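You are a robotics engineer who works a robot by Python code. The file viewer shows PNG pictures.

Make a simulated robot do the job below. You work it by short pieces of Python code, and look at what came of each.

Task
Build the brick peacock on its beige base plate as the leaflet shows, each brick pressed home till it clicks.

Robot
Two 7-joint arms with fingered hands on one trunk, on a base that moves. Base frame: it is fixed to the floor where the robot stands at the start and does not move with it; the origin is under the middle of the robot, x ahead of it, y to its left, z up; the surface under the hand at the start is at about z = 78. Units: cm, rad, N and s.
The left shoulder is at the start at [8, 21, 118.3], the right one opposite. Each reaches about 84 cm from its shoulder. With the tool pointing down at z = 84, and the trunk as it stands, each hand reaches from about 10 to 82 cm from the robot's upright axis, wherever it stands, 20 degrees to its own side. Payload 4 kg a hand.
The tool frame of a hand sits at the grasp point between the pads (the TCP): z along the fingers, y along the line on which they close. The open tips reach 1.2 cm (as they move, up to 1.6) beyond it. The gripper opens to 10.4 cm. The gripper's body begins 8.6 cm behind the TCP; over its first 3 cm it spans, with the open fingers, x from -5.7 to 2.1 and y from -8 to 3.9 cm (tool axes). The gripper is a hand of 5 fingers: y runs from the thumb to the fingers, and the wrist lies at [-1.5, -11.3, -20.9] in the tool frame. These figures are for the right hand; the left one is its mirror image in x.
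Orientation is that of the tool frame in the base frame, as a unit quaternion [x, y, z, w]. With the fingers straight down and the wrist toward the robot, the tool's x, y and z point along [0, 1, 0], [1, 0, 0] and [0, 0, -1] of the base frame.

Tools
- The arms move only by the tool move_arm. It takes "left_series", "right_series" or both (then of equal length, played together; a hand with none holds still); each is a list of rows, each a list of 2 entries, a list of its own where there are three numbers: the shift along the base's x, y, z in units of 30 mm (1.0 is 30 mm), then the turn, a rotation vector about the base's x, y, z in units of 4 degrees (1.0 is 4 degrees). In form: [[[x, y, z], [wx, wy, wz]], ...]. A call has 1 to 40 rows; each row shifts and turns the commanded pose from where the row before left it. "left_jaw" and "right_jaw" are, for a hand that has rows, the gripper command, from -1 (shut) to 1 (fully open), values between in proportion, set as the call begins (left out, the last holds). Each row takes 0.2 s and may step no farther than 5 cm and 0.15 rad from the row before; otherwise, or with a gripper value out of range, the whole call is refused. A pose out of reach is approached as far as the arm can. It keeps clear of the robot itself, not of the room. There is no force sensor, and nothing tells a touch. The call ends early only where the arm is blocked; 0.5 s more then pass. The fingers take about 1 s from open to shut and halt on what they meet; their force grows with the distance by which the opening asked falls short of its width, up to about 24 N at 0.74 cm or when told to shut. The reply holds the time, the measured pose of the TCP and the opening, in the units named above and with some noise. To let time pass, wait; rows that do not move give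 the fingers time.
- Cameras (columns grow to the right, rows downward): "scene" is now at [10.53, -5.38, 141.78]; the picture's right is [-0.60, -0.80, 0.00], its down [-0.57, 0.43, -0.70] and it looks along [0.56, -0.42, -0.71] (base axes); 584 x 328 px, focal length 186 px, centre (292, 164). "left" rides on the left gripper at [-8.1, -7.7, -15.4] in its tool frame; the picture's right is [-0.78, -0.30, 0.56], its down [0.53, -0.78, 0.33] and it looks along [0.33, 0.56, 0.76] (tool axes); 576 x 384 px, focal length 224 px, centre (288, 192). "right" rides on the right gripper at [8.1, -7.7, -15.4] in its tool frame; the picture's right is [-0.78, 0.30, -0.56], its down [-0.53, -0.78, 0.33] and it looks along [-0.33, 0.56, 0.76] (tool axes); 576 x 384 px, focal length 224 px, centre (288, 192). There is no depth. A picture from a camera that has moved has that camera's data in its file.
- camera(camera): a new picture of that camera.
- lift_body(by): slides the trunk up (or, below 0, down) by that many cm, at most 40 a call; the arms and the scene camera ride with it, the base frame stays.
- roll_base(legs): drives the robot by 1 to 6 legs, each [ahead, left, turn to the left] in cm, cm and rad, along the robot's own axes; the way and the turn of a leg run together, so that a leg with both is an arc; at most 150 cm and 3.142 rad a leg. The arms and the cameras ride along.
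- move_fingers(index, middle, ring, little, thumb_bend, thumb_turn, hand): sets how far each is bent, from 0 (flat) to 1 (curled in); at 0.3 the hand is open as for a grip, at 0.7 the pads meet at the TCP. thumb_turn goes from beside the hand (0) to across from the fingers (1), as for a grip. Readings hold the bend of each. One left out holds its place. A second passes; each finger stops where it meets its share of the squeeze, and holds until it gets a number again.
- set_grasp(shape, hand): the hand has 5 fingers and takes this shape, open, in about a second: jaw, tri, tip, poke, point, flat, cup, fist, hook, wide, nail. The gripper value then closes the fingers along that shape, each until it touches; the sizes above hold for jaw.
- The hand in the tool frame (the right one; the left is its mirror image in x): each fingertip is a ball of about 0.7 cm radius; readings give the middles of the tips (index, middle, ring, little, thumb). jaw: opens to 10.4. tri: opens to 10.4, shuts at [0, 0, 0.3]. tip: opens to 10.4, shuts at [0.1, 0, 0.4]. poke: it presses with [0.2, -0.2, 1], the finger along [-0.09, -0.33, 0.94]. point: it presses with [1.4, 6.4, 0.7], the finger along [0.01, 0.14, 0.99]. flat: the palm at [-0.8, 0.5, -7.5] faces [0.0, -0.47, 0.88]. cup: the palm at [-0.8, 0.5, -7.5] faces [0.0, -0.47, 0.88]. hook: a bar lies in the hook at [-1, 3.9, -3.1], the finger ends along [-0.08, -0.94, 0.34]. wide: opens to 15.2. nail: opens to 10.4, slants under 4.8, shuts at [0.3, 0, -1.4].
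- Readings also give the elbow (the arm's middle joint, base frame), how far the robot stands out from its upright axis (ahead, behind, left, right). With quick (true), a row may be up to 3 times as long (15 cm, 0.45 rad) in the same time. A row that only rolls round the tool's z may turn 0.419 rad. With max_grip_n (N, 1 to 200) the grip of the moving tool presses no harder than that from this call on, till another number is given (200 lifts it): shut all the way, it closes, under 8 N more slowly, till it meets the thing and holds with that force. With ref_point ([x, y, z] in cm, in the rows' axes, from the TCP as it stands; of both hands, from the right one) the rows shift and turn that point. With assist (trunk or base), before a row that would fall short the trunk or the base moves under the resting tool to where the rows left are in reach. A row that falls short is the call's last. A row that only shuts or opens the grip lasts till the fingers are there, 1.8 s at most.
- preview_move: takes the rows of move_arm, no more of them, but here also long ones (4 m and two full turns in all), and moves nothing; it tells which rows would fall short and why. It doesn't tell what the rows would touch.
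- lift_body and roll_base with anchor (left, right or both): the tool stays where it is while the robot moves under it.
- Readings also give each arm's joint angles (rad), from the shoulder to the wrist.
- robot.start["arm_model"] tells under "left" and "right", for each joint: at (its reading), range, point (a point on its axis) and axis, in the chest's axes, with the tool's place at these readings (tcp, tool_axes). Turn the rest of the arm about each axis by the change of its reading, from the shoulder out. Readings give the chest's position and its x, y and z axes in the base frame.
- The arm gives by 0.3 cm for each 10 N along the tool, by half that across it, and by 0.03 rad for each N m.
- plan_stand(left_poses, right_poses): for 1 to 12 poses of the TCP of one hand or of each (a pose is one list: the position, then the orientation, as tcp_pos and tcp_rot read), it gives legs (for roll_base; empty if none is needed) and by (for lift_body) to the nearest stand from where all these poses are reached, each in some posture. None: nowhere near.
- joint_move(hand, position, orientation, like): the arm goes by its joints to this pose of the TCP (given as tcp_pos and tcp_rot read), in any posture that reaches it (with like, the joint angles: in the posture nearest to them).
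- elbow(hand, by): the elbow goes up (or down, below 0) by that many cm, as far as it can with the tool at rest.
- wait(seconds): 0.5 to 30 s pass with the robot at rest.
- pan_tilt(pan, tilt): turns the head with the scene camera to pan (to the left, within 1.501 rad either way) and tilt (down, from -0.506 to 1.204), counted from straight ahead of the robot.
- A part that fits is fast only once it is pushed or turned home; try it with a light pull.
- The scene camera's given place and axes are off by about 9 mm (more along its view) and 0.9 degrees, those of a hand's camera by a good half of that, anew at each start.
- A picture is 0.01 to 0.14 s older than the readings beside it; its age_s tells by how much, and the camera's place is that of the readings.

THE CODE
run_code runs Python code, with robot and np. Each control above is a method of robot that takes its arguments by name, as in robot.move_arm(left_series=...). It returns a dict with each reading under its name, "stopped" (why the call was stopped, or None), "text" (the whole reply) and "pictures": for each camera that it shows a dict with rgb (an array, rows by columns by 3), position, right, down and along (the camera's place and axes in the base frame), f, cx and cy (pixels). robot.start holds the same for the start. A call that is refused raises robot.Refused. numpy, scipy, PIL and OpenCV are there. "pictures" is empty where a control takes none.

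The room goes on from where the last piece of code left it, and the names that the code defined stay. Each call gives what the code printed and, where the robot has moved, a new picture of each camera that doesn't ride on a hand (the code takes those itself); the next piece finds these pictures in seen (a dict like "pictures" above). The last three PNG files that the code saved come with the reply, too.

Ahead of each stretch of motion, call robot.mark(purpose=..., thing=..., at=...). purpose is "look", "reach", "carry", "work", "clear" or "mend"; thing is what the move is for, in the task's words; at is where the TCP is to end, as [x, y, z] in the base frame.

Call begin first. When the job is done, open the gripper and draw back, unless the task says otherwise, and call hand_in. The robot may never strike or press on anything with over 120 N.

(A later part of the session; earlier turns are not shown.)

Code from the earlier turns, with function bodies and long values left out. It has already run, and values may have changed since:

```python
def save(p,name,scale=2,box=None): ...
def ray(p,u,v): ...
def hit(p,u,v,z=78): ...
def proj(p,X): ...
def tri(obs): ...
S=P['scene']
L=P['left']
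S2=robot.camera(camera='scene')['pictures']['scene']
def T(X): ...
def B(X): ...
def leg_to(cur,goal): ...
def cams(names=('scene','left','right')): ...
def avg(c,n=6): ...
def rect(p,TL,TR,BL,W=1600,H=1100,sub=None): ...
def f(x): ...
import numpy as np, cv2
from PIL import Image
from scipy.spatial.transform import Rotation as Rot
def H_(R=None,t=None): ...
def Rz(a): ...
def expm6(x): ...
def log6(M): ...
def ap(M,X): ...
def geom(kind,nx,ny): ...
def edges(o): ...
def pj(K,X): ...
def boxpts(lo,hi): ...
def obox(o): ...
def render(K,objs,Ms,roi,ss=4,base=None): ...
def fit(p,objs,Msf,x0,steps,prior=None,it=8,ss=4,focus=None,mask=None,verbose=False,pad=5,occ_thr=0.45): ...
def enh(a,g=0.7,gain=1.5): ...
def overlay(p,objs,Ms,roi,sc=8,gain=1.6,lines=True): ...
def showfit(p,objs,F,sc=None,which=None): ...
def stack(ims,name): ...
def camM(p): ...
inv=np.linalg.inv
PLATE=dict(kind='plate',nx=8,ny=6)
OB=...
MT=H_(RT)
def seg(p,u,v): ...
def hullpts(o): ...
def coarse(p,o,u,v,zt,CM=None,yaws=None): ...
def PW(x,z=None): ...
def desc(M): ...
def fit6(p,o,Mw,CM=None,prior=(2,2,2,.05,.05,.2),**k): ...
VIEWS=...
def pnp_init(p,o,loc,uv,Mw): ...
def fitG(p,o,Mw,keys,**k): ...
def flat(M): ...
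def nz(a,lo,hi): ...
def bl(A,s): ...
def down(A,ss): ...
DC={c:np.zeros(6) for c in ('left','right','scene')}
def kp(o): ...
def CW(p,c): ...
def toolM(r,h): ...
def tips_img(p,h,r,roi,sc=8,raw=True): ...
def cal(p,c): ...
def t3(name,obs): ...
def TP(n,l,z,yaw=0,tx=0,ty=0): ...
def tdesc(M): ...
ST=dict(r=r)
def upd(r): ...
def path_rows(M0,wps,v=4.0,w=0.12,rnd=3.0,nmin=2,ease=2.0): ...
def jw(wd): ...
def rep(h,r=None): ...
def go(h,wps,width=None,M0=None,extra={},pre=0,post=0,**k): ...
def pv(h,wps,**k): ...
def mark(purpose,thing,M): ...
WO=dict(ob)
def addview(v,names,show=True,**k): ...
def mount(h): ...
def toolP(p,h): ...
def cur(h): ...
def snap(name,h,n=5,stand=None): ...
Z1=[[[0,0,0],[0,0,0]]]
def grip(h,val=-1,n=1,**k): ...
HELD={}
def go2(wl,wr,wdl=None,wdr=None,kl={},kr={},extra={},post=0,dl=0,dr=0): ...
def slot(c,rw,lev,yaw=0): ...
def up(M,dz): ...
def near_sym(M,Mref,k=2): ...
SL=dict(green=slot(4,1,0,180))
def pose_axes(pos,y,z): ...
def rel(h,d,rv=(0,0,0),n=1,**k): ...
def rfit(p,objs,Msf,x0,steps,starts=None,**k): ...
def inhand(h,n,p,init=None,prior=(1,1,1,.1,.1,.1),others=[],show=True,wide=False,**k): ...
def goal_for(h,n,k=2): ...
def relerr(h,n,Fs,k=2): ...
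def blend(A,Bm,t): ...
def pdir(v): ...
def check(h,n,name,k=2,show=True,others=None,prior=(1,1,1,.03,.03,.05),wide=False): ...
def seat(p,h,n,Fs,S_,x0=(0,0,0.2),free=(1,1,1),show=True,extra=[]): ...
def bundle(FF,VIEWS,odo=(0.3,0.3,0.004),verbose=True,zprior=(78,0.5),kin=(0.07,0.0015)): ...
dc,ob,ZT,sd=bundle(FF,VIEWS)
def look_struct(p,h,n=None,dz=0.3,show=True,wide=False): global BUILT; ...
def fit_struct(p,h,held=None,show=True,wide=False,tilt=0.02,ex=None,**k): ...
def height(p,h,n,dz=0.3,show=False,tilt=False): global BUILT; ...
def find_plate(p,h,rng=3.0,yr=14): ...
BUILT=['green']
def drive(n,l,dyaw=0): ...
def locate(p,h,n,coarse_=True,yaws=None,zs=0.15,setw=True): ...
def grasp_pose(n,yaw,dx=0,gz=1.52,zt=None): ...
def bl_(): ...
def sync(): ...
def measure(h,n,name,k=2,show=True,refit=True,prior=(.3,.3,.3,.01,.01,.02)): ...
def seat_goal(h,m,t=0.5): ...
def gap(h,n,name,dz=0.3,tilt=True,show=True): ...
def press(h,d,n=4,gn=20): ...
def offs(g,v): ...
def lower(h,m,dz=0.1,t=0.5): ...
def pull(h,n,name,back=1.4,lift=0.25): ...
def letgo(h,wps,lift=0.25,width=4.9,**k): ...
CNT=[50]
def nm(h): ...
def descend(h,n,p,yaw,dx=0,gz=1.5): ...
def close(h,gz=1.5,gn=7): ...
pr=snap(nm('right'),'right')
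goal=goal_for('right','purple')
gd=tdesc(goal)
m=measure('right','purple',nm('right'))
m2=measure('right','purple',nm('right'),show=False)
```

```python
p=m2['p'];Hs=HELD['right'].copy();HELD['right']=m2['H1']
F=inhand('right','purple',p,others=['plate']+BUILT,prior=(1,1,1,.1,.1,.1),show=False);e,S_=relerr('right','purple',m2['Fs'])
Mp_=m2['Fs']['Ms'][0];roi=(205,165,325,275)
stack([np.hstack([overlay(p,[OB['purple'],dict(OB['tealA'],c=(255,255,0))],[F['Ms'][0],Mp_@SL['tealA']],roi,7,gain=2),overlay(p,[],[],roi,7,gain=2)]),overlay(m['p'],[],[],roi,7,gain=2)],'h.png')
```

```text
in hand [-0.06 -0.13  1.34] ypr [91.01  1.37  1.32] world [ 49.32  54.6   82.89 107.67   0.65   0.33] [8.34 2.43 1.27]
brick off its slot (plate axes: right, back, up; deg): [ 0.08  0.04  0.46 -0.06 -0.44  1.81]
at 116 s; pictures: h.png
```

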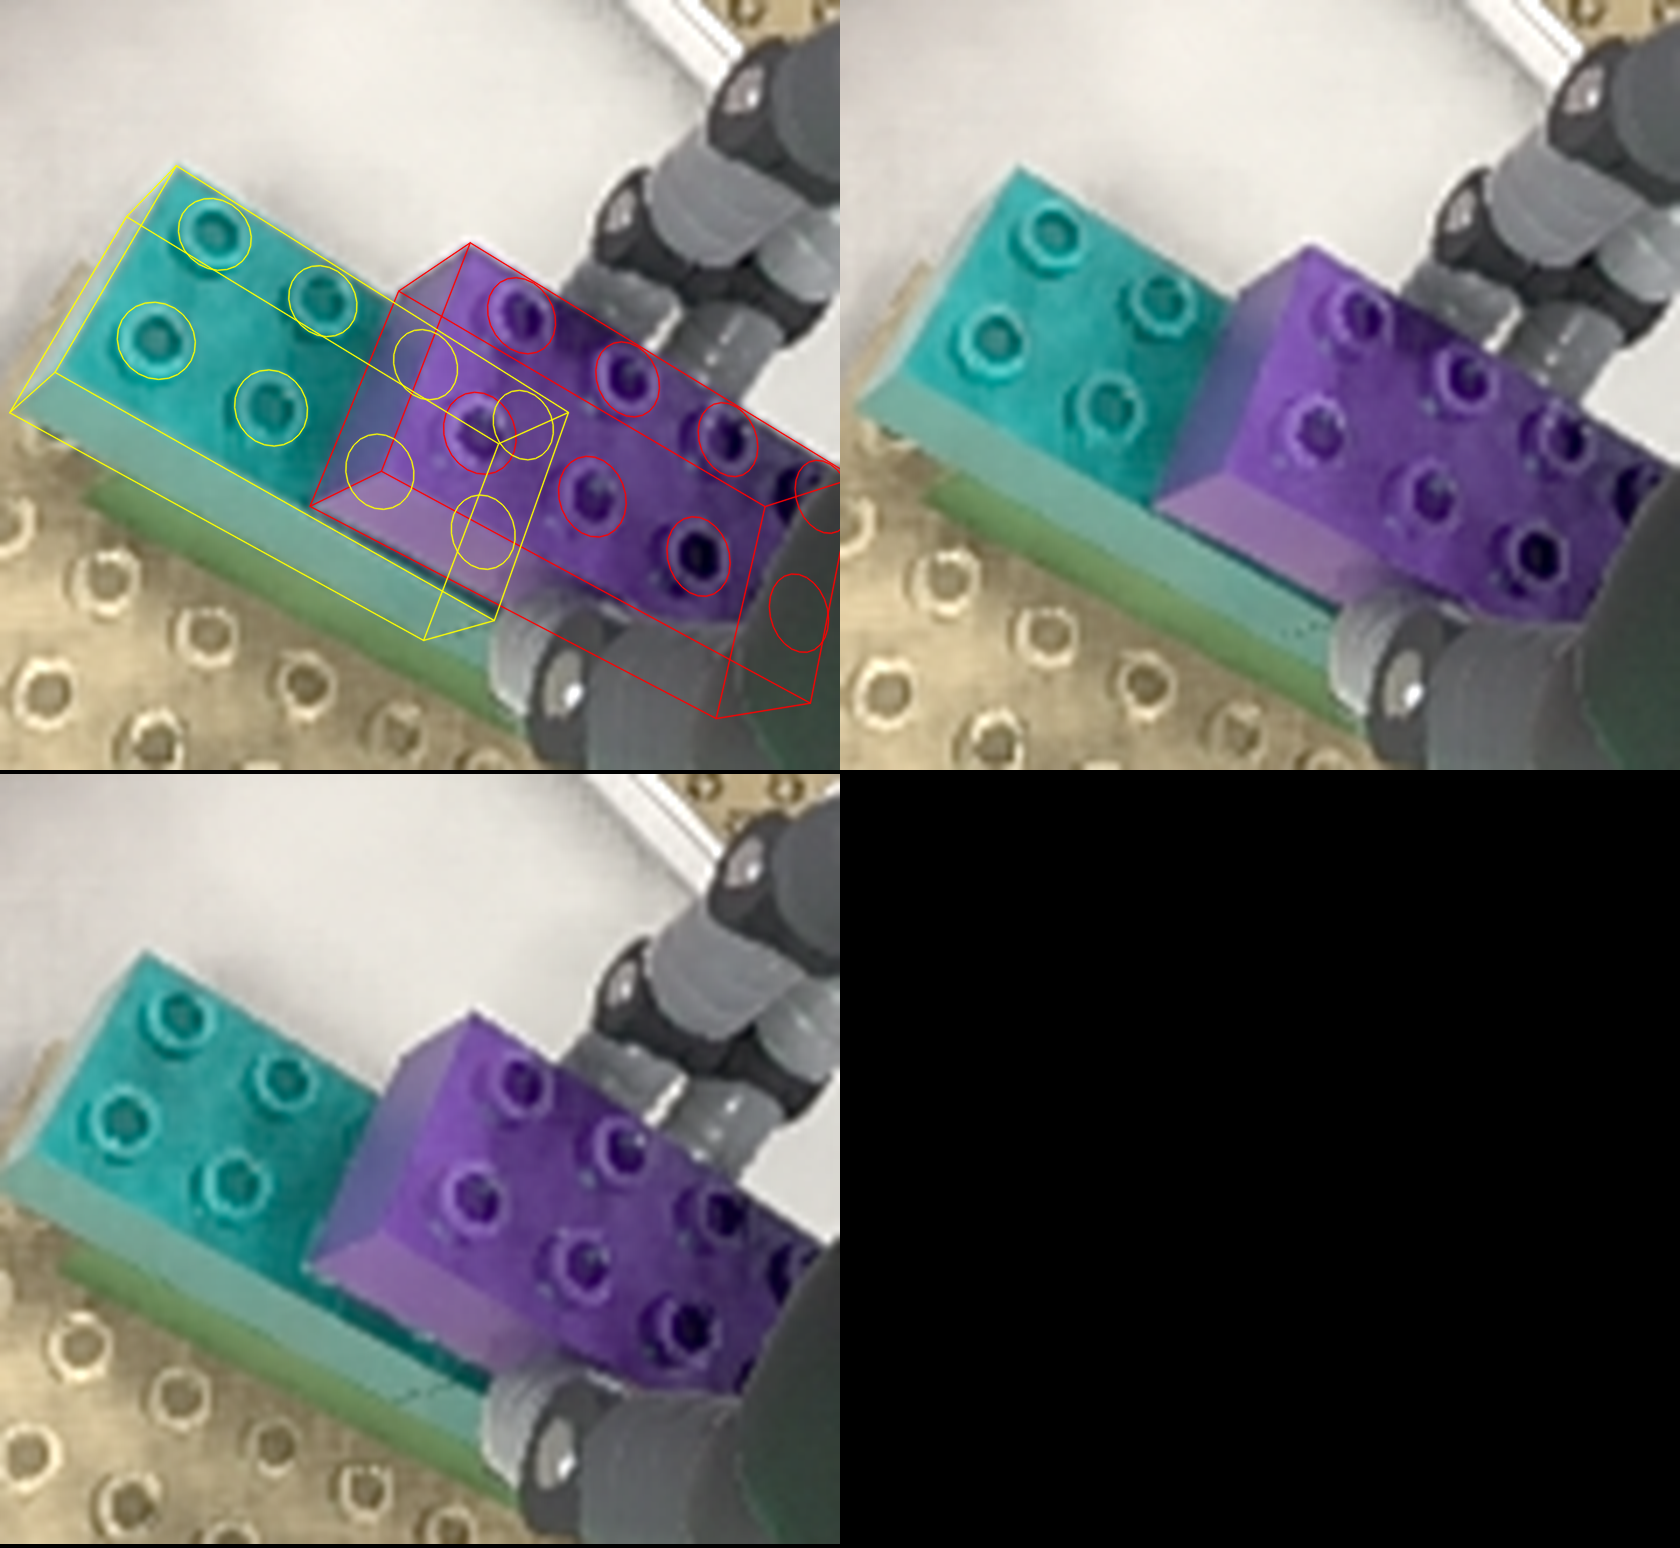

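```python
r=rel('right',pdir([-0.07,-0.05,0])+[0,0,0.6],(0,0,-1.8),n=2)
m=measure('right','purple',nm('right'),prior=(.3,.3,.3,.03,.03,.05))
```

```text
right t 117.0 stop None tcp [49.3  54.73 84.37 15.27 -0.62  0.45] w 2.57 tips [[0.72, 1.89, 0.44], [-0.79, 1.9, 0.37], [-0.09, -2.28, 0.28]] q [-0.225, 0.81, -0.913, 1.29, 0.141, -1.36, 0.852]
plate [ 46.13  53.73  78.03 -74.24  -0.32  -0.44] [12.1   1.18  1.57]
brick off its slot (plate axes: right, back, up; deg): [ 0.04 -0.06  0.62 -0.28 -0.7   0.47]
in hand [-0.04 -0.12  1.41] ypr [90.3   1.32  0.85] world [ 49.2   54.61  83.   105.53   0.97   0.27] [7.72 2.24 1.18]
brick off its slot (plate axes: right, back, up; deg): [ 0.01 -0.05  0.55  0.17 -0.64 -0.24]
at 117 s; pictures: scene, f.png
```

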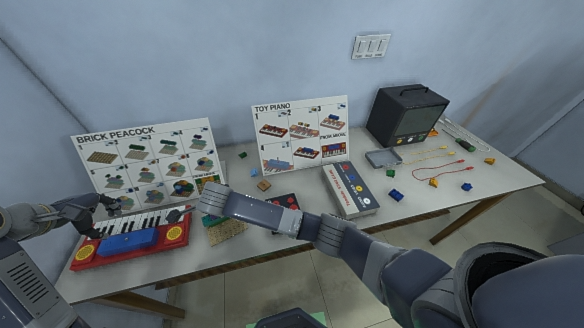

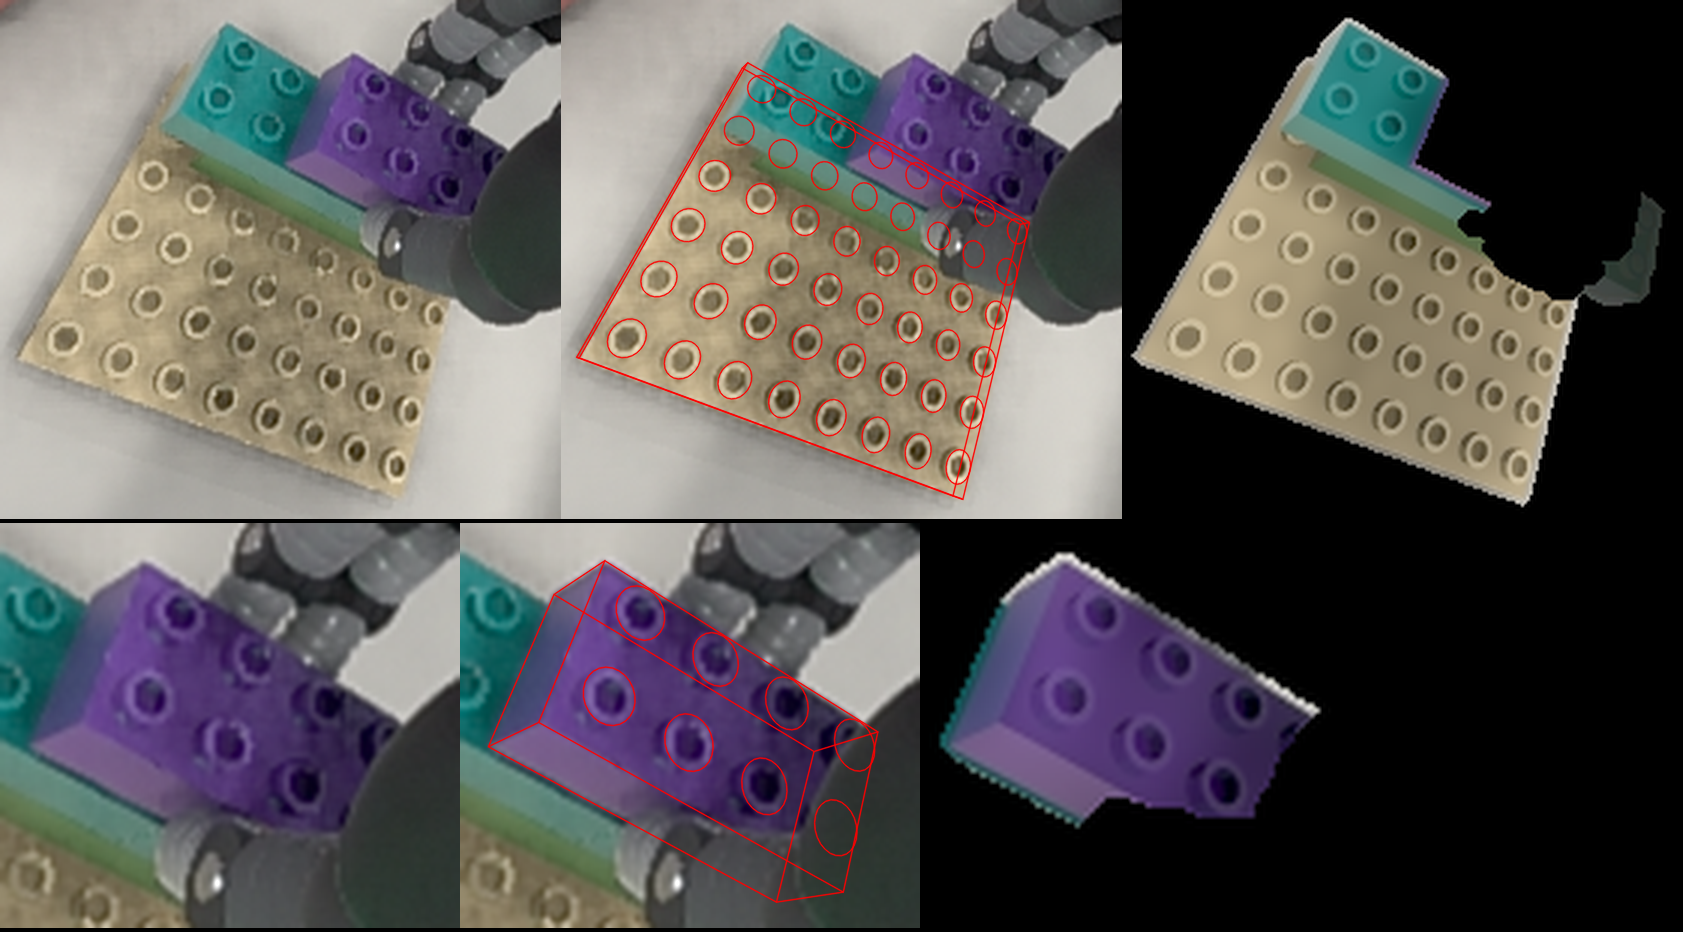

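```python
HELD['right']=m['H1']
r=rel('right',[0,0,-0.5],n=2)
m2=measure('right','purple',nm('right'),show=False,prior=(.3,.3,.3,.03,.03,.05));d=height(m2['p'],'right','purple',0.35,tilt=True,show=True)
```

```text
right t 117.9 stop None tcp [49.22 54.67 84.09 15.01 -0.82  0.35] w 2.58 tips [[0.72, 1.89, 0.44], [-0.79, 1.9, 0.37], [-0.09, -2.28, 0.28]] q [-0.229, 0.806, -0.913, 1.281, 0.133, -1.353, 0.862]
plate [ 46.18  53.8   77.9  -74.53  -0.24  -0.34] [11.92  1.15  1.4 ]
brick off its slot (plate axes: right, back, up; deg): [-0.02 -0.05  0.4   0.28 -0.73 -0.37]
in hand [-0.02 -0.13  1.37] ypr [89.41  1.53  1.03] world [ 49.22  54.71  82.77 104.22   1.17   0.24] [7.65 2.19 1.14]
brick off its slot (plate axes: right, back, up; deg): [-0.04 -0.06  0.44  0.09 -0.92 -1.26]
plate [ 46.18  53.8   77.9  -74.53  -0.26  -0.27] [11.93  1.14  1.25]
seat purple [-0.    0.    0.34] [0. 0. 0.] [9.06 2.29 1.27]
  dz, tilt [0.35 0.37 0.43]
at 118 s; pictures: scene, h.png
```

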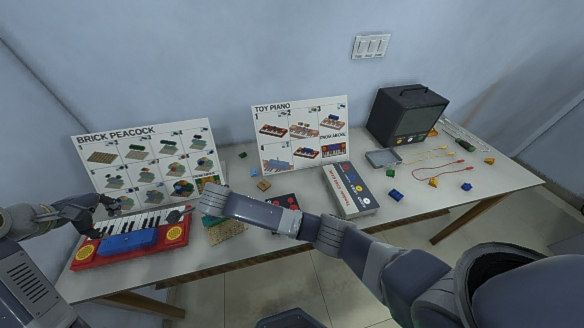

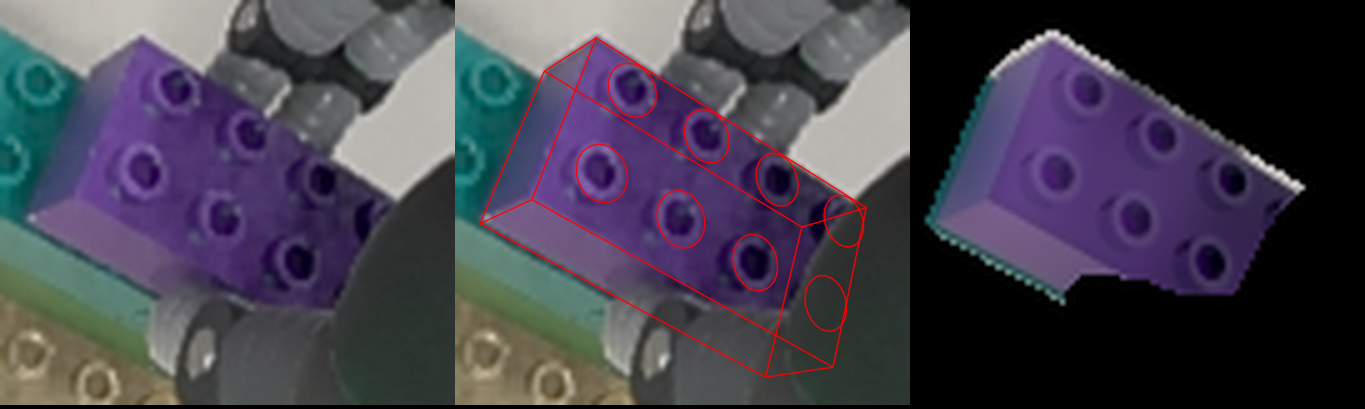

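```python
r=press('right',1.7)
gap('right','purple',nm('right'),dz=0.2)
```

```text
right t 119.1 stop None tcp [49.4  54.71 83.57 14.91 -1.34  0.6 ] w 2.59 tips [[0.89, 1.73, 0.3], [-0.9, 1.84, 0.29], [-0.09, -2.28, 0.28]] q [-0.23, 0.792, -0.913, 1.265, 0.119, -1.321, 0.866]
plate [ 46.08  53.96  78.03 -75.2   -0.19  -0.18] [11.99  1.15  1.25]
seat purple [ 0.   -0.    0.03] [0. 0. 0.] [8.05 2.22 1.17]
  dz, tilt [ 0.06 -1.28 -0.19]
chest tilt 0.0002 tool [49.37 54.83 83.67 15.02 -1.33  0.72]
at 119 s; pictures: scene, h.png
```

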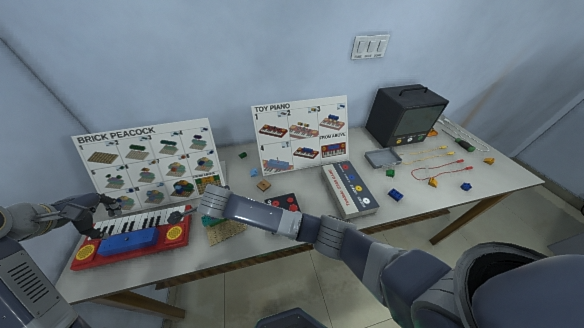

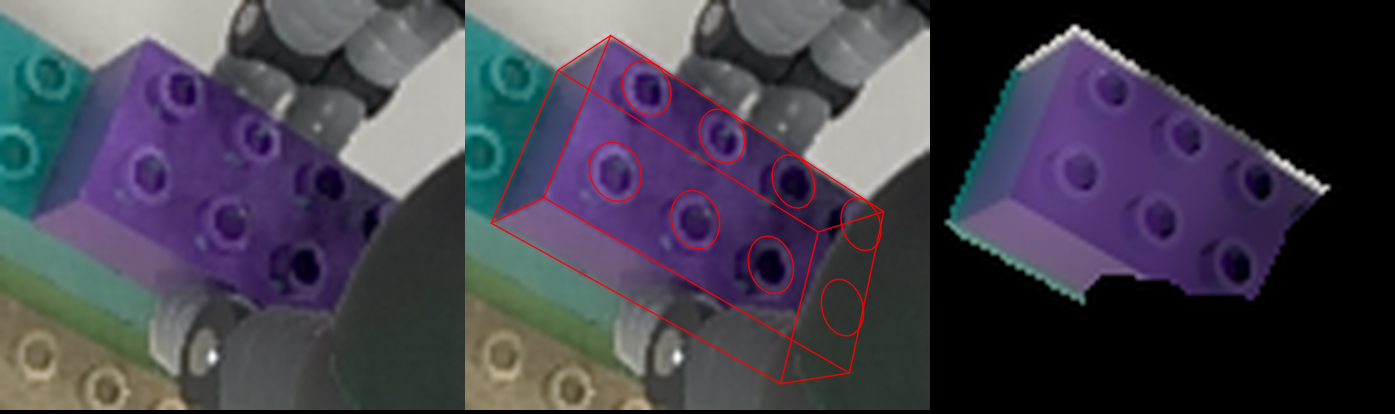

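```python
d=pull('right','purple',nm('right'),back=1.6)
cL,cS=cal(L,'left'),cal(S,'scene')
print('bin pedal',T(hit(cL,705/2,620/2,2)),T(hit(cL,716/2,603/2,2)),'bin foot',T(hit(cL,697/2,565/2,0)))
t3('shelf corner',[(cL,650/2,295/2),(cS,476/3,668/3),(cal(S2,'scene'),1102/3,697/3)])
def P7(M): return [float(x) for x in M[:3,3]]+[float(x) for x in Rot.from_matrix(M[:3,:3]).as_quat()]
GA=TP(81.8,45.4,79.3,-61.5,0,45);print(T(GA[:3,:3].T))
for kw in [dict(left_poses=[P7(GA),P7(up(GA,4))]),dict(right_poses=[P7(TP(53.9,-18.4,79.4,145)),P7(TP(53.9,-18.4,84,145))])]:
    print(robot.plan_stand(**kw)['text'])
pv('left',[TP(55,50,90,-61.5,0,45),up(GA,4),GA])
```

```text
right t 120.4 stop None tcp [49.3  54.65 84.13 14.81 -0.67  0.3 ] w 2.51 tips [[0.89, 1.73, 0.42], [-0.86, 1.88, 0.36], [-0.09, -2.28, 0.28]] q [-0.232, 0.801, -0.906, 1.283, 0.126, -1.356, 0.859]
plate [ 45.94  54.09  78.26 -74.74   1.35  -0.36] [12.09  1.17  1.19]
seat purple [ 0.   -0.    0.02] [0. 0. 0.] [7.6  2.25 1.17]
chest tilt -0.0024 tool [49.24 54.81 84.07 14.85 -0.72  0.4 ]
bin pedal [-15.5   69.98   2.  ] [-11.07  69.13   2.  ] bin foot [-6.2  76.66  0.  ]
shelf corner [ 47.12 100.13  28.77] 0.8
[[ 0.62  0.34  0.71]
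 [ 0.48 -0.88  0.  ]
 [ 0.62  0.34 -0.71]]
legs: [[15.0, 0.0, 0.0]]
by: -10.0
legs: [[22.5, -22.5, 0.0]]
by: 0.0
left hand would fall short: row 10, 11, 12, 21 (row 10: the arm would meet the other arm; short by 1.4 cm and 0.052 rad; the last pose is in reach with the trunk moved by -15.0 cm; with assist the robot looks for a place from which the rows are in reach)
left fingertips at the last pose, as now bent (base frame): [[85.6, -36.7, 78.3], [86.6, -37.3, 79.5], [85.3, -32.5, 84.9], [85.6, -32.5, 86.2], [88.4, -31.0, 79.0]]
at 120 s; pictures: scene
```

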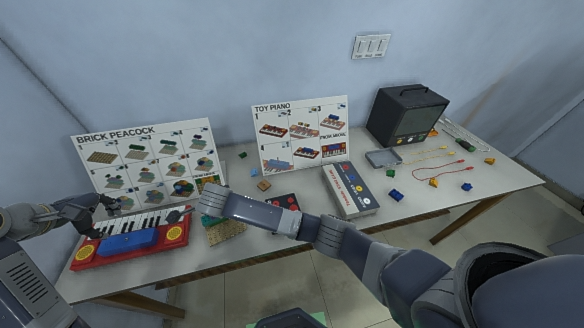

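```python
BUILT.append('purple');WO['plate']=flat(WO['plate']);WO['plate'][2,3]=ZT
mark('clear','purple 2x4 brick',TP(43,16,96,20))
c=cur('right');r=letgo('right',[up(c,7),TP(46,38,96,18),TP(43,16,96,20)],lift=0.4)
def baseM(n=None,l=None,dy=0):
    if n is None: x=ST['r']['robot x, y, heading'];return H_(Rz(np.degrees(x[2])),[x[0],x[1],0])
    return MT@H_(Rz(dy),[n,l,0])
def emul(h,wps,stand):
    A=baseM()@inv(baseM(*stand));r=robot.preview_move(**{h+'_series':path_rows(cur(h),[A@w for w in wps],v=4.5,w=0.14)});print(stand,r['text'].split('\n')[0][:300])
for st in [(6,41,0),(10,41,0),(13,41,0),(2,40,-20),(6,40,-20),(4,38,-30)]:
    emul('left',[TP(64,47.5,85,-61.5,0,45),up(GA,4),GA],st)
GB=TP(53.9,-18.4,79.4,145)
for st in [(0,-20,0),(8,-10,0),(8,-25,0),(0,-35,30),(4,-35,35),(4,-30,45),(8,-40,45),(4,-20,30)]:
    emul('right',[up(GB,8),GB],st)
```

```text
right t 125.2 stop None tcp [43.11 15.91 96.05 19.89 -0.2  -0.11] w 4.97 tips [[0.77, 3.15, 0.38], [-0.81, 3.2, 0.37], [0.05, -3.3, 0.33]] q [0.874, 0.595, -0.625, 2.035, 0.696, -1.819, -0.155]
(6, 41, 0) every row is in reach
(10, 41, 0) every row is in reach
(13, 41, 0) every row is in reach
(2, 40, -20) every row is in reach
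(6, 40, -20) every row is in reach
(4, 38, -30) every row is in reach
(0, -20, 0) right hand would fall short: row 18, 19 (row 18: joint 4 at its end (1 is at the shoulder); short by 1.9 cm and 0.0 rad; the last pose is in reach with the trunk moved by -5.0 cm; with assist the robot looks for a place from which the rows are in reach)
(8, -10, 0) every row is in reach
(8, -25, 0) every row is in reach
(0, -35, 30) every row is in reach
(4, -35, 35) every row is in reach
(4, -30, 45) every row is in reach
(8, -40, 45) every row is in reach
(4, -20, 30) every row is in reach
at 125 s; pictures: scene
```

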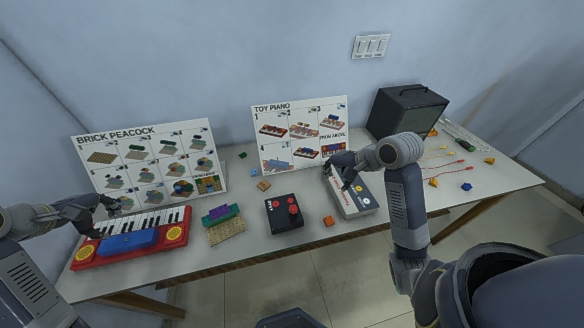

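```python
SL.update(gsA=slot(1,1,2,180),gsB=slot(7,1,2,0))
d=desc(WO['plate']@SL['gsA']);print(d)
for st in [(7,39,0)]:
    emul('left',[TP(50,52,92,-40,0,45),TP(d[0],d[1],90,15,0,45),TP(d[0],d[1],83.5,15,0,45),TP(d[0],d[1],88,15,0,0),TP(d[0],d[1],85,15,0,0)],st)
    emul('left',[TP(55,50,90,-61.5,0,45),TP(64,47.5,85,-61.5,0,45),up(GA,4),GA],st)
mark('reach','green slope brick',GA)
r=drive(7,39)
r=upd(robot.set_grasp(shape='tip',hand='left'));print(r['left_fingertips'],r['left_gripper_width'],tdesc(cur('left')))
```

```text
[ 47.76  59.57  82.32 105.26   0.     0.  ]
(7, 39, 0) every row is in reach
(7, 39, 0) every row is in reach
base [ 7.16 39.55] -0.0775817510255257 None t 127.0 w 4.88 4.97
[[-0.11, 5.83, 0.13], [0.86, -0.27, -4.58], [2.47, -0.73, -5.51], [3.58, -0.85, -6.18], [0.03, -5.85, 0.14]] 9.05 [52.98 76.91 96.03 -0.46 -0.15 -0.38]
at 128 s; pictures: scene
```

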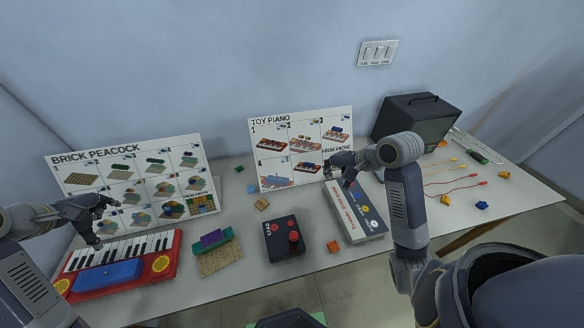

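```python
r=go('left',[TP(54,56,95,-45,0,30),TP(60,48,91,-61.5,0,45),TP(69,47,86.5,-61.5,0,45)],width=5.0,w=0.13,v=3.5)
print(r['left_elbow'],T(r['left_elbow']))
pl=snap(nm('left'),'left');save(dict(rgb=enh(pl['rgb'])),'l.png',2.5)
F=locate(pl,'left','gsA');stack([F['im']],'f.png')
```

```text
left t 134.3 stop None tcp [ 69.11  46.99  86.46 -61.5   -0.15  45.06] w 4.94 tips [[-0.01, 3.16, 0.39], [0.92, -0.44, -4.67], [-0.03, -3.31, 0.28]] q [0.36, 0.55, -0.887, 1.52, 0.166, -0.92, -0.714]
[69.33, 20.75, 91.93] [28.2  66.65 91.93]
gsA left [82.41 45.56 77.67 29.42] [5.66 0.55 1.52]
at 134 s; pictures: scene, l.png, f.png
```

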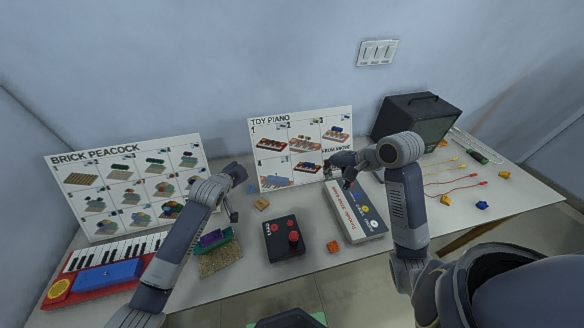

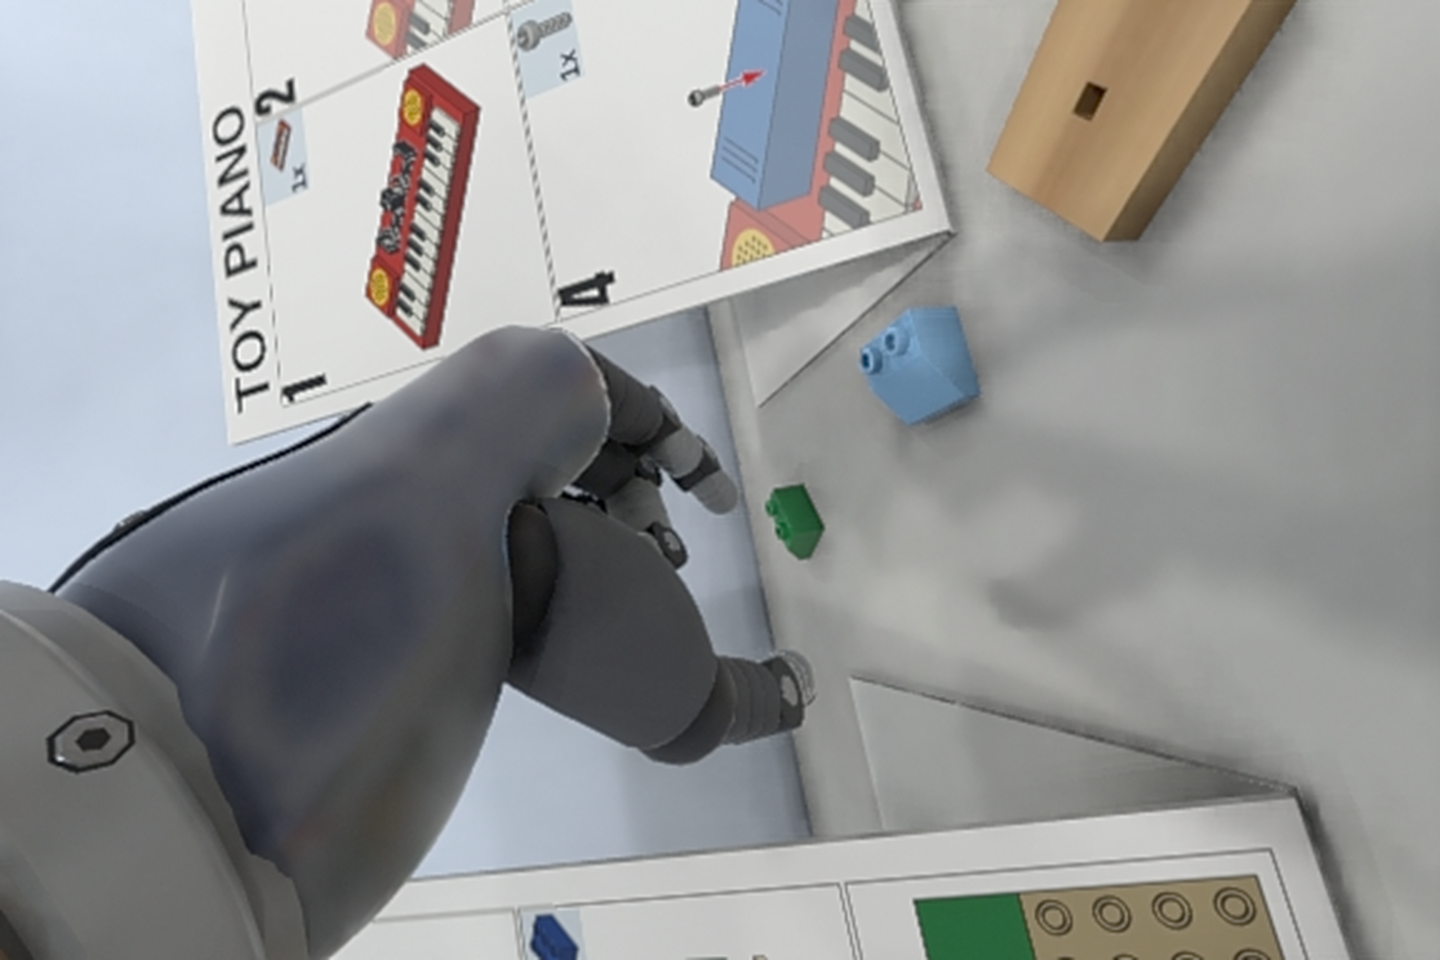

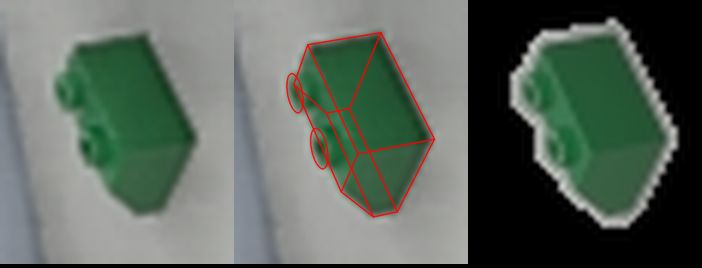

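```python
cl=cal(pl,'left')
print('piano BL',T(hit(cl,955/2.5,235/2.5,78)),'TL',T(hit(cl,230/2.5,444/2.5,104.7)),'peacock BR',T(hit(cl,1297/2.5,790/2.5,78.1)))
def pinch_pose(n,lean,px=-0.3,pz=1.15,side=-90):
    d=desc(WO[n]);W=PW([d[0],d[1],d[3]],0.5*(ZT+d[2]));c=T(ap(W,[px,0,pz]))
    return TP(c[0],c[1],c[2],d[3]+side,0,lean)@H_(None,[0,0.05,-0.35])
GA=pinch_pose('gsA',45);print(tdesc(GA))
r=go('left',[TP(77,46.7,84.5,-61,0,45),up(GA,3)],v=2.2)
print(T(r['left_elbow']))
pl=snap(nm('left'),'left');save(dict(rgb=enh(pl['rgb'])),'l.png',2)
F=locate(pl,'left','gsA',False);stack([F['im']],'f.png')
```

```text
piano BL [66.33 37.72 78.  ] TL [ 81.74  37.51 104.7 ] peacock BR [61.32 53.36 78.1 ]
[ 81.96  45.25  79.17 -60.58   0.    45.  ]
left t 136.3 stop None tcp [ 82.1   45.18  82.34 -60.4    0.34  44.77] w 4.94 tips [[-0.01, 3.16, 0.39], [0.92, -0.44, -4.67], [-0.03, -3.31, 0.28]] q [0.051, 0.915, -0.801, 0.752, 0.349, -0.557, -0.717]
[37.69 62.96 98.98]
gsA left [82.3  45.74 77.87 29.13] [6.05 0.47 1.08]
at 136 s; pictures: scene, l.png, f.png
```

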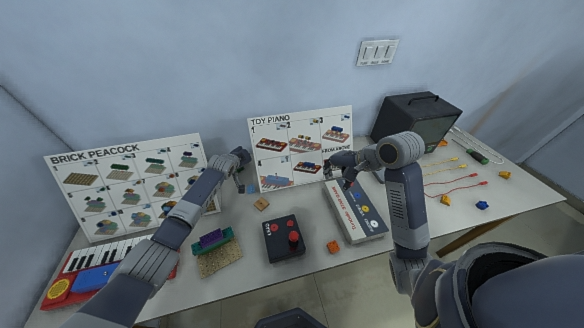

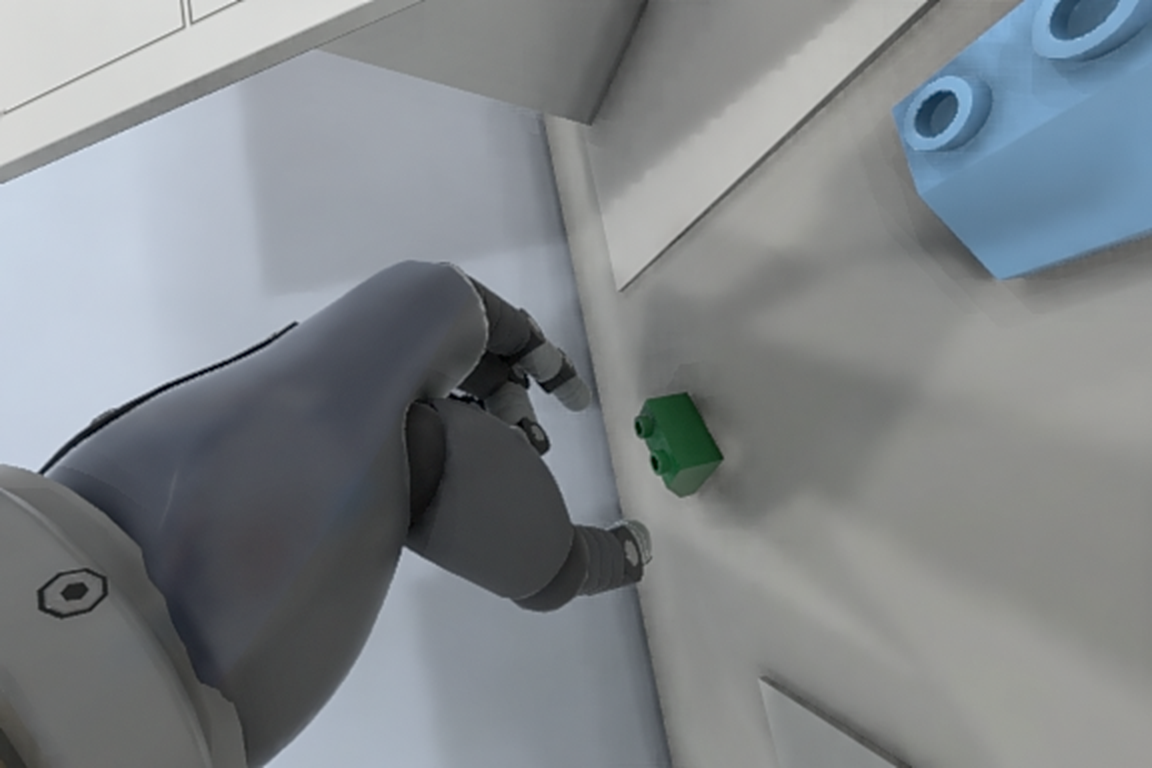

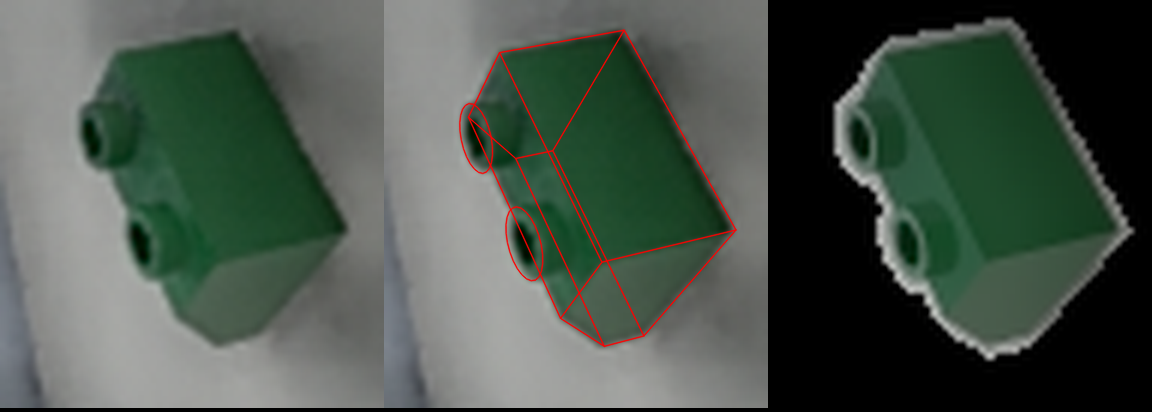

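```python
GA=pinch_pose('gsA',45)
r=go('left',[up(GA,2.0),GA],M0=toolP(pl,'left'),v=1.2,rnd=.6)
pl=snap(nm('left'),'left');F=locate(pl,'left','gsA',False);HELD['left']=inv(toolP(pl,'left'))@F['W']
print('tips in brick',ap(inv(HELD['left']),np.array(r['left_fingertips'])[[0,4]]))
stack([np.hstack([F['im'][:,:F['im'].shape[1]*2//3]]),tips_img(pl,'left',r,(250,150,380,310),5,raw=False)],'f.png')
```

```text
left t 137.8 stop None tcp [ 81.71  45.37  79.17 -60.83  -0.04  45.1 ] w 4.94 tips [[-0.01, 3.16, 0.39], [0.92, -0.44, -4.67], [-0.03, -3.31, 0.28]] q [0.031, 0.885, -0.803, 0.677, 0.344, -0.456, -0.726]
gsA left [82.36 45.5  77.75 28.96] [6.33 0.47 0.76]
tips in brick [[-0.35 -3.14  1.09]
 [-0.45  3.33  1.16]]
at 138 s; pictures: scene, f.png
```

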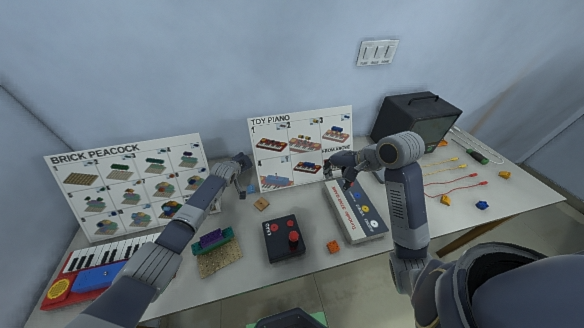

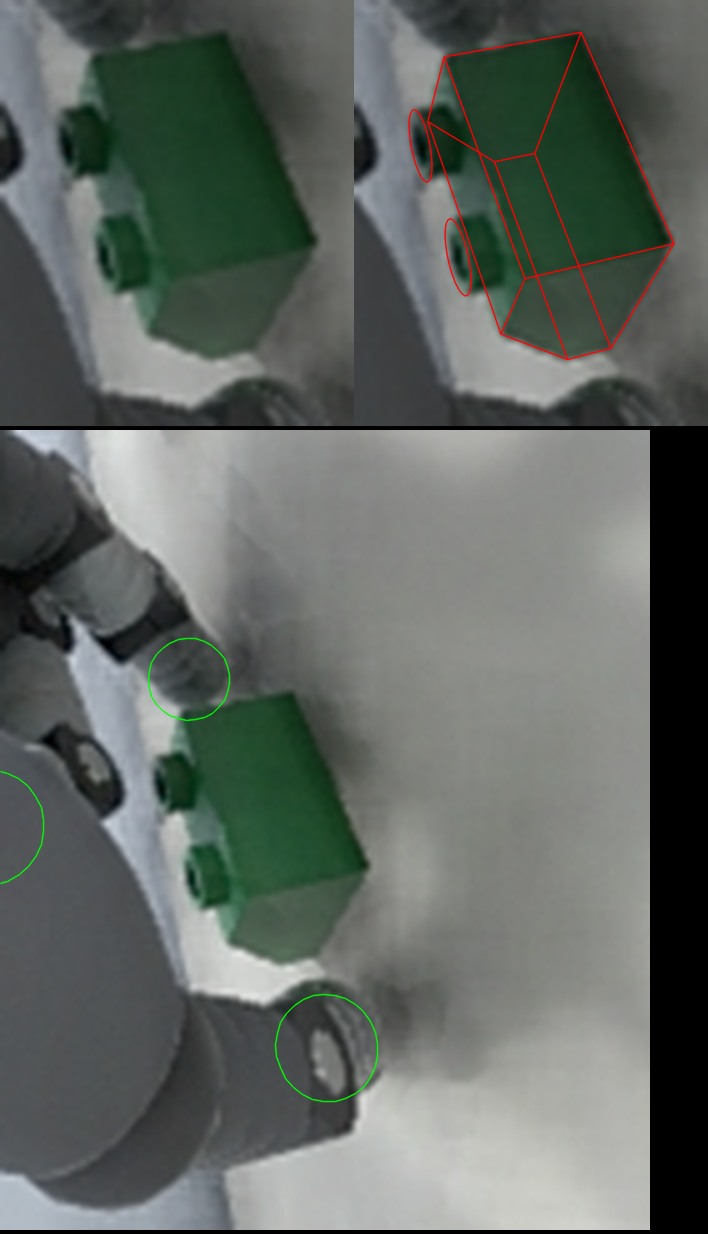

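```python
r=grip('left',n=1,max_grip_n=6)
pl=snap(nm('left'),'left');F=inhand('left','gsA',pl,wide=True,prior=(1,1,1,.05,.05,.1),show=False)
r=go('left',up(cur('left'),3),v=1.2)
pl=snap(nm('left'),'left');F=inhand('left','gsA',pl,wide=True,prior=(1,1,1,.1,.1,.1))
```

```text
left t 139.3 stop None tcp [ 81.72  45.38  79.18 -60.83  -0.04  45.1 ] w 2.39 tips [[0.0, 1.74, 0.46], [0.84, -0.29, -5.07], [0.0, -2.27, 0.35]] q [0.031, 0.885, -0.803, 0.679, 0.344, -0.456, -0.726]
in hand [-0.56 -0.05  1.41] ypr [86.48 47.61 -2.79] world [82.3  45.58 77.75 26.66  2.51 -0.28] [6.09 0.47 0.73]
left t 140.7 stop None tcp [ 81.79  45.06  82.12 -60.83  -0.04  45.1 ] w 2.32 tips [[0.0, 1.81, 0.48], [0.75, -0.22, -5.86], [0.0, -2.27, 0.35]] q [0.068, 0.906, -0.829, 0.771, 0.354, -0.546, -0.709]
in hand [-0.46 -0.04  1.5 ] ypr [88.67 46.18 -1.53] world [82.32 45.65 80.65 28.15  1.13 -0.64] [6.02 0.71 0.94]
at 141 s; pictures: scene, h.png
```

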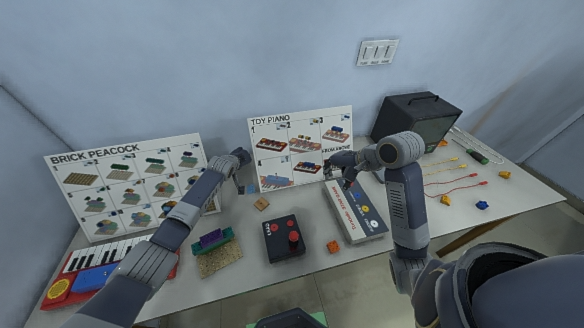

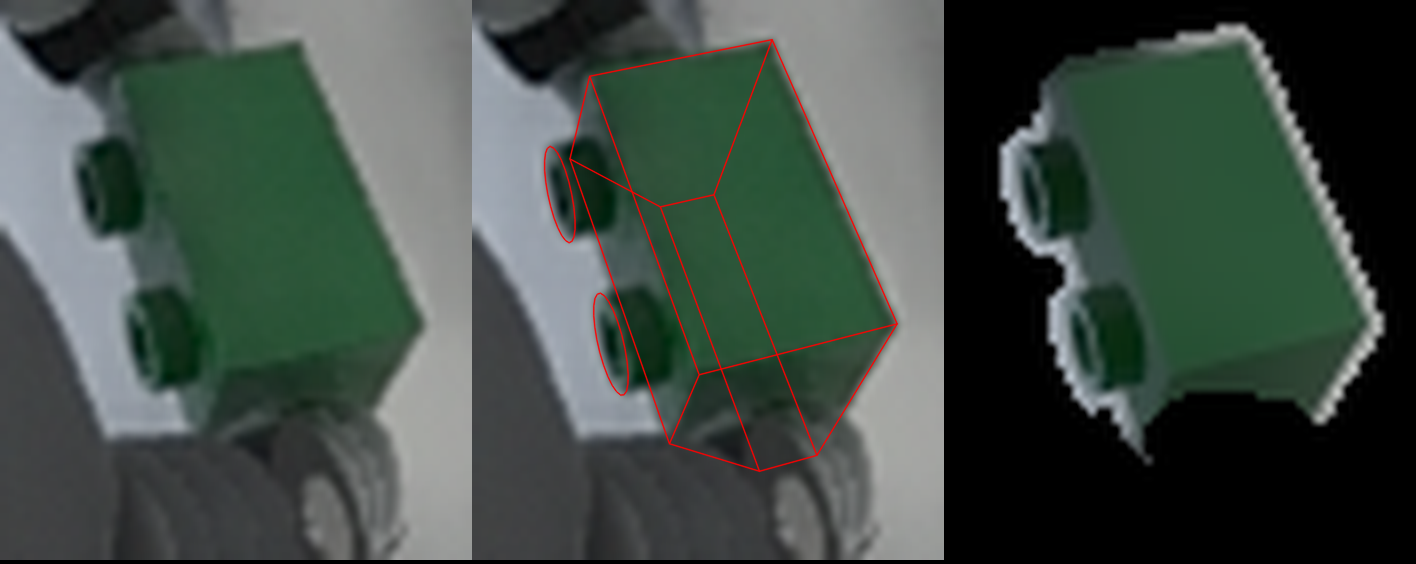

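```python
goal=goal_for('left','gsA',k=1);gd=tdesc(goal);print(gd)
mark('carry','green slope brick',goal)
wp=[TP(77,46.7,85,-61,0,45),TP(68,47,88,-61,0,45),TP(58,51,91,-45,0,45),offs(goal,[-0.8,0,6.5]),offs(goal,[-0.7,0,2.9])]
pv('left',wp)
r=go('left',wp,v=3.0,w=0.11)
print(T(r['left_elbow']))
pl=snap(nm('left'),'left');save(dict(rgb=enh(pl['rgb'])),'l.png',2.5)
```

```text
[48.02 58.85 83.69 16.18  0.57 46.2 ]
every row is in reach
left fingertips at the last pose, as now bent (base frame): [[78.0, 0.3, 86.4], [74.1, -1.9, 91.4], [74.3, -1.3, 93.2], [74.6, -0.8, 94.3], [74.5, 2.6, 86.6]]
left t 145.4 stop None tcp [47.81 59.25 86.68 15.98  0.51 46.33] w 2.31 tips [[0.0, 1.81, 0.48], [0.75, -0.22, -5.86], [0.0, -2.27, 0.35]] q [-0.099, 0.244, -0.583, 1.773, -0.923, -1.953, 0.272]
[20.94 60.77 89.05]
at 145 s; pictures: scene, l.png
```

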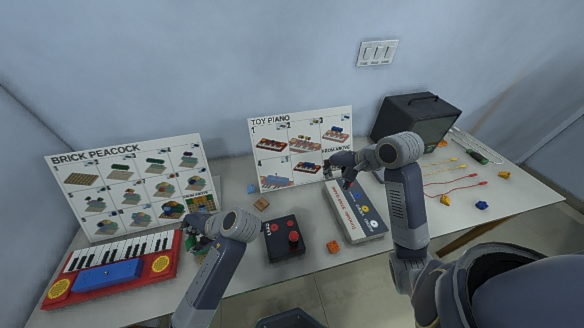

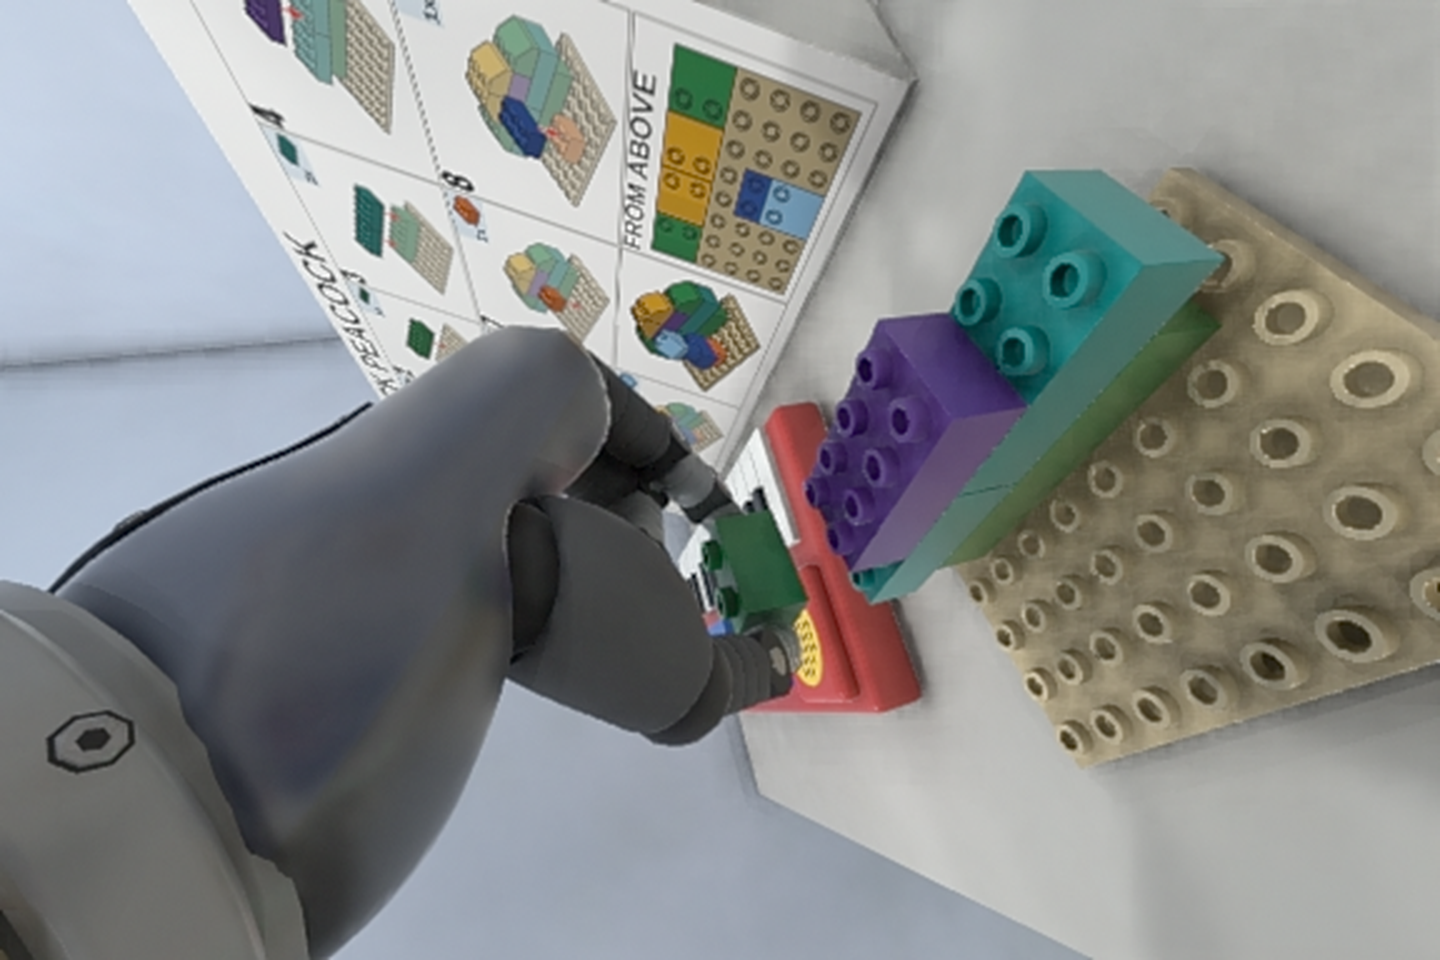

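```python
Fs=fit_struct(pl,'left',held='gsA',wide=True,show=False);WO['plate']=Fs['W'];sync()
m=measure('left','gsA',nm('left'),k=1,prior=(.3,.3,.3,.05,.05,.05))
```

```text
plate [ 45.99  54.04  77.79 -74.69  -0.02   0.11] [9.51 1.12 1.47]
plate [ 45.99  54.04  77.8  -74.69  -0.03   0.11] [9.62 1.13 1.48]
brick off its slot (plate axes: right, back, up; deg): [-0.74 -0.14  3.04 -0.07  0.28 -0.07]
in hand [-0.51  0.08  1.58] ypr [85.79 49.45 -3.54] world [ 47.57  60.25  85.19 103.46   3.09   0.04] [10.51  1.7   2.73]
brick off its slot (plate axes: right, back, up; deg): [-0.77 -0.02  2.95 -0.2  -3.07 -1.85]
at 145 s; pictures: none, as the robot has not moved
```

```python
def stack(ims,name):
    W=max(i.shape[1] for i in ims);im=Image.fromarray(np.vstack([np.pad(i,((0,4),(0,W-i.shape[1]),(0,0))) for i in ims]))
    s=min(1,1800/im.width,1800/im.height)
    (im if s==1 else im.resize((int(im.width*s),int(im.height*s)),Image.LANCZOS)).save(name)
def cmp(h,n,ps,Hs,roi=None,sc=9):
    E=inv(mount(h)@expm6(DC[h]));K=(224.3,288,192)
    if roi is None:
        q=pj(K,ap(E@Hs[0],obox(OB[n])));roi=(int(q[:,0].min())-6,int(q[:,1].min())-6,int(q[:,0].max())+6,int(q[:,1].max())+6)
    cols=[(255,0,0),(255,255,0)]
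    return np.hstack([overlay(p,[dict(OB[n],c=cols[i]) for i in range(len(Hh))],[E@H for H in Hh],roi,sc,gain=2.2) for p,Hh in ps])
pprev=VIEWS['L%d'%(CNT[0]-2)][0]
stack([cmp('left','gsA',[(pprev,[m['H0']]),(m['p'],[m['H0']]),(m['p'],[m['H1']])],[m['H0']])],'h.png')
stack([showfit(m['p'],[PLATE]+[OB[b] for b in BUILT]+[OB['gsA']],m['Fs'],which=[0,3,4])],'f.png')
```

```text
at 145 s; pictures: h.png, f.png
```

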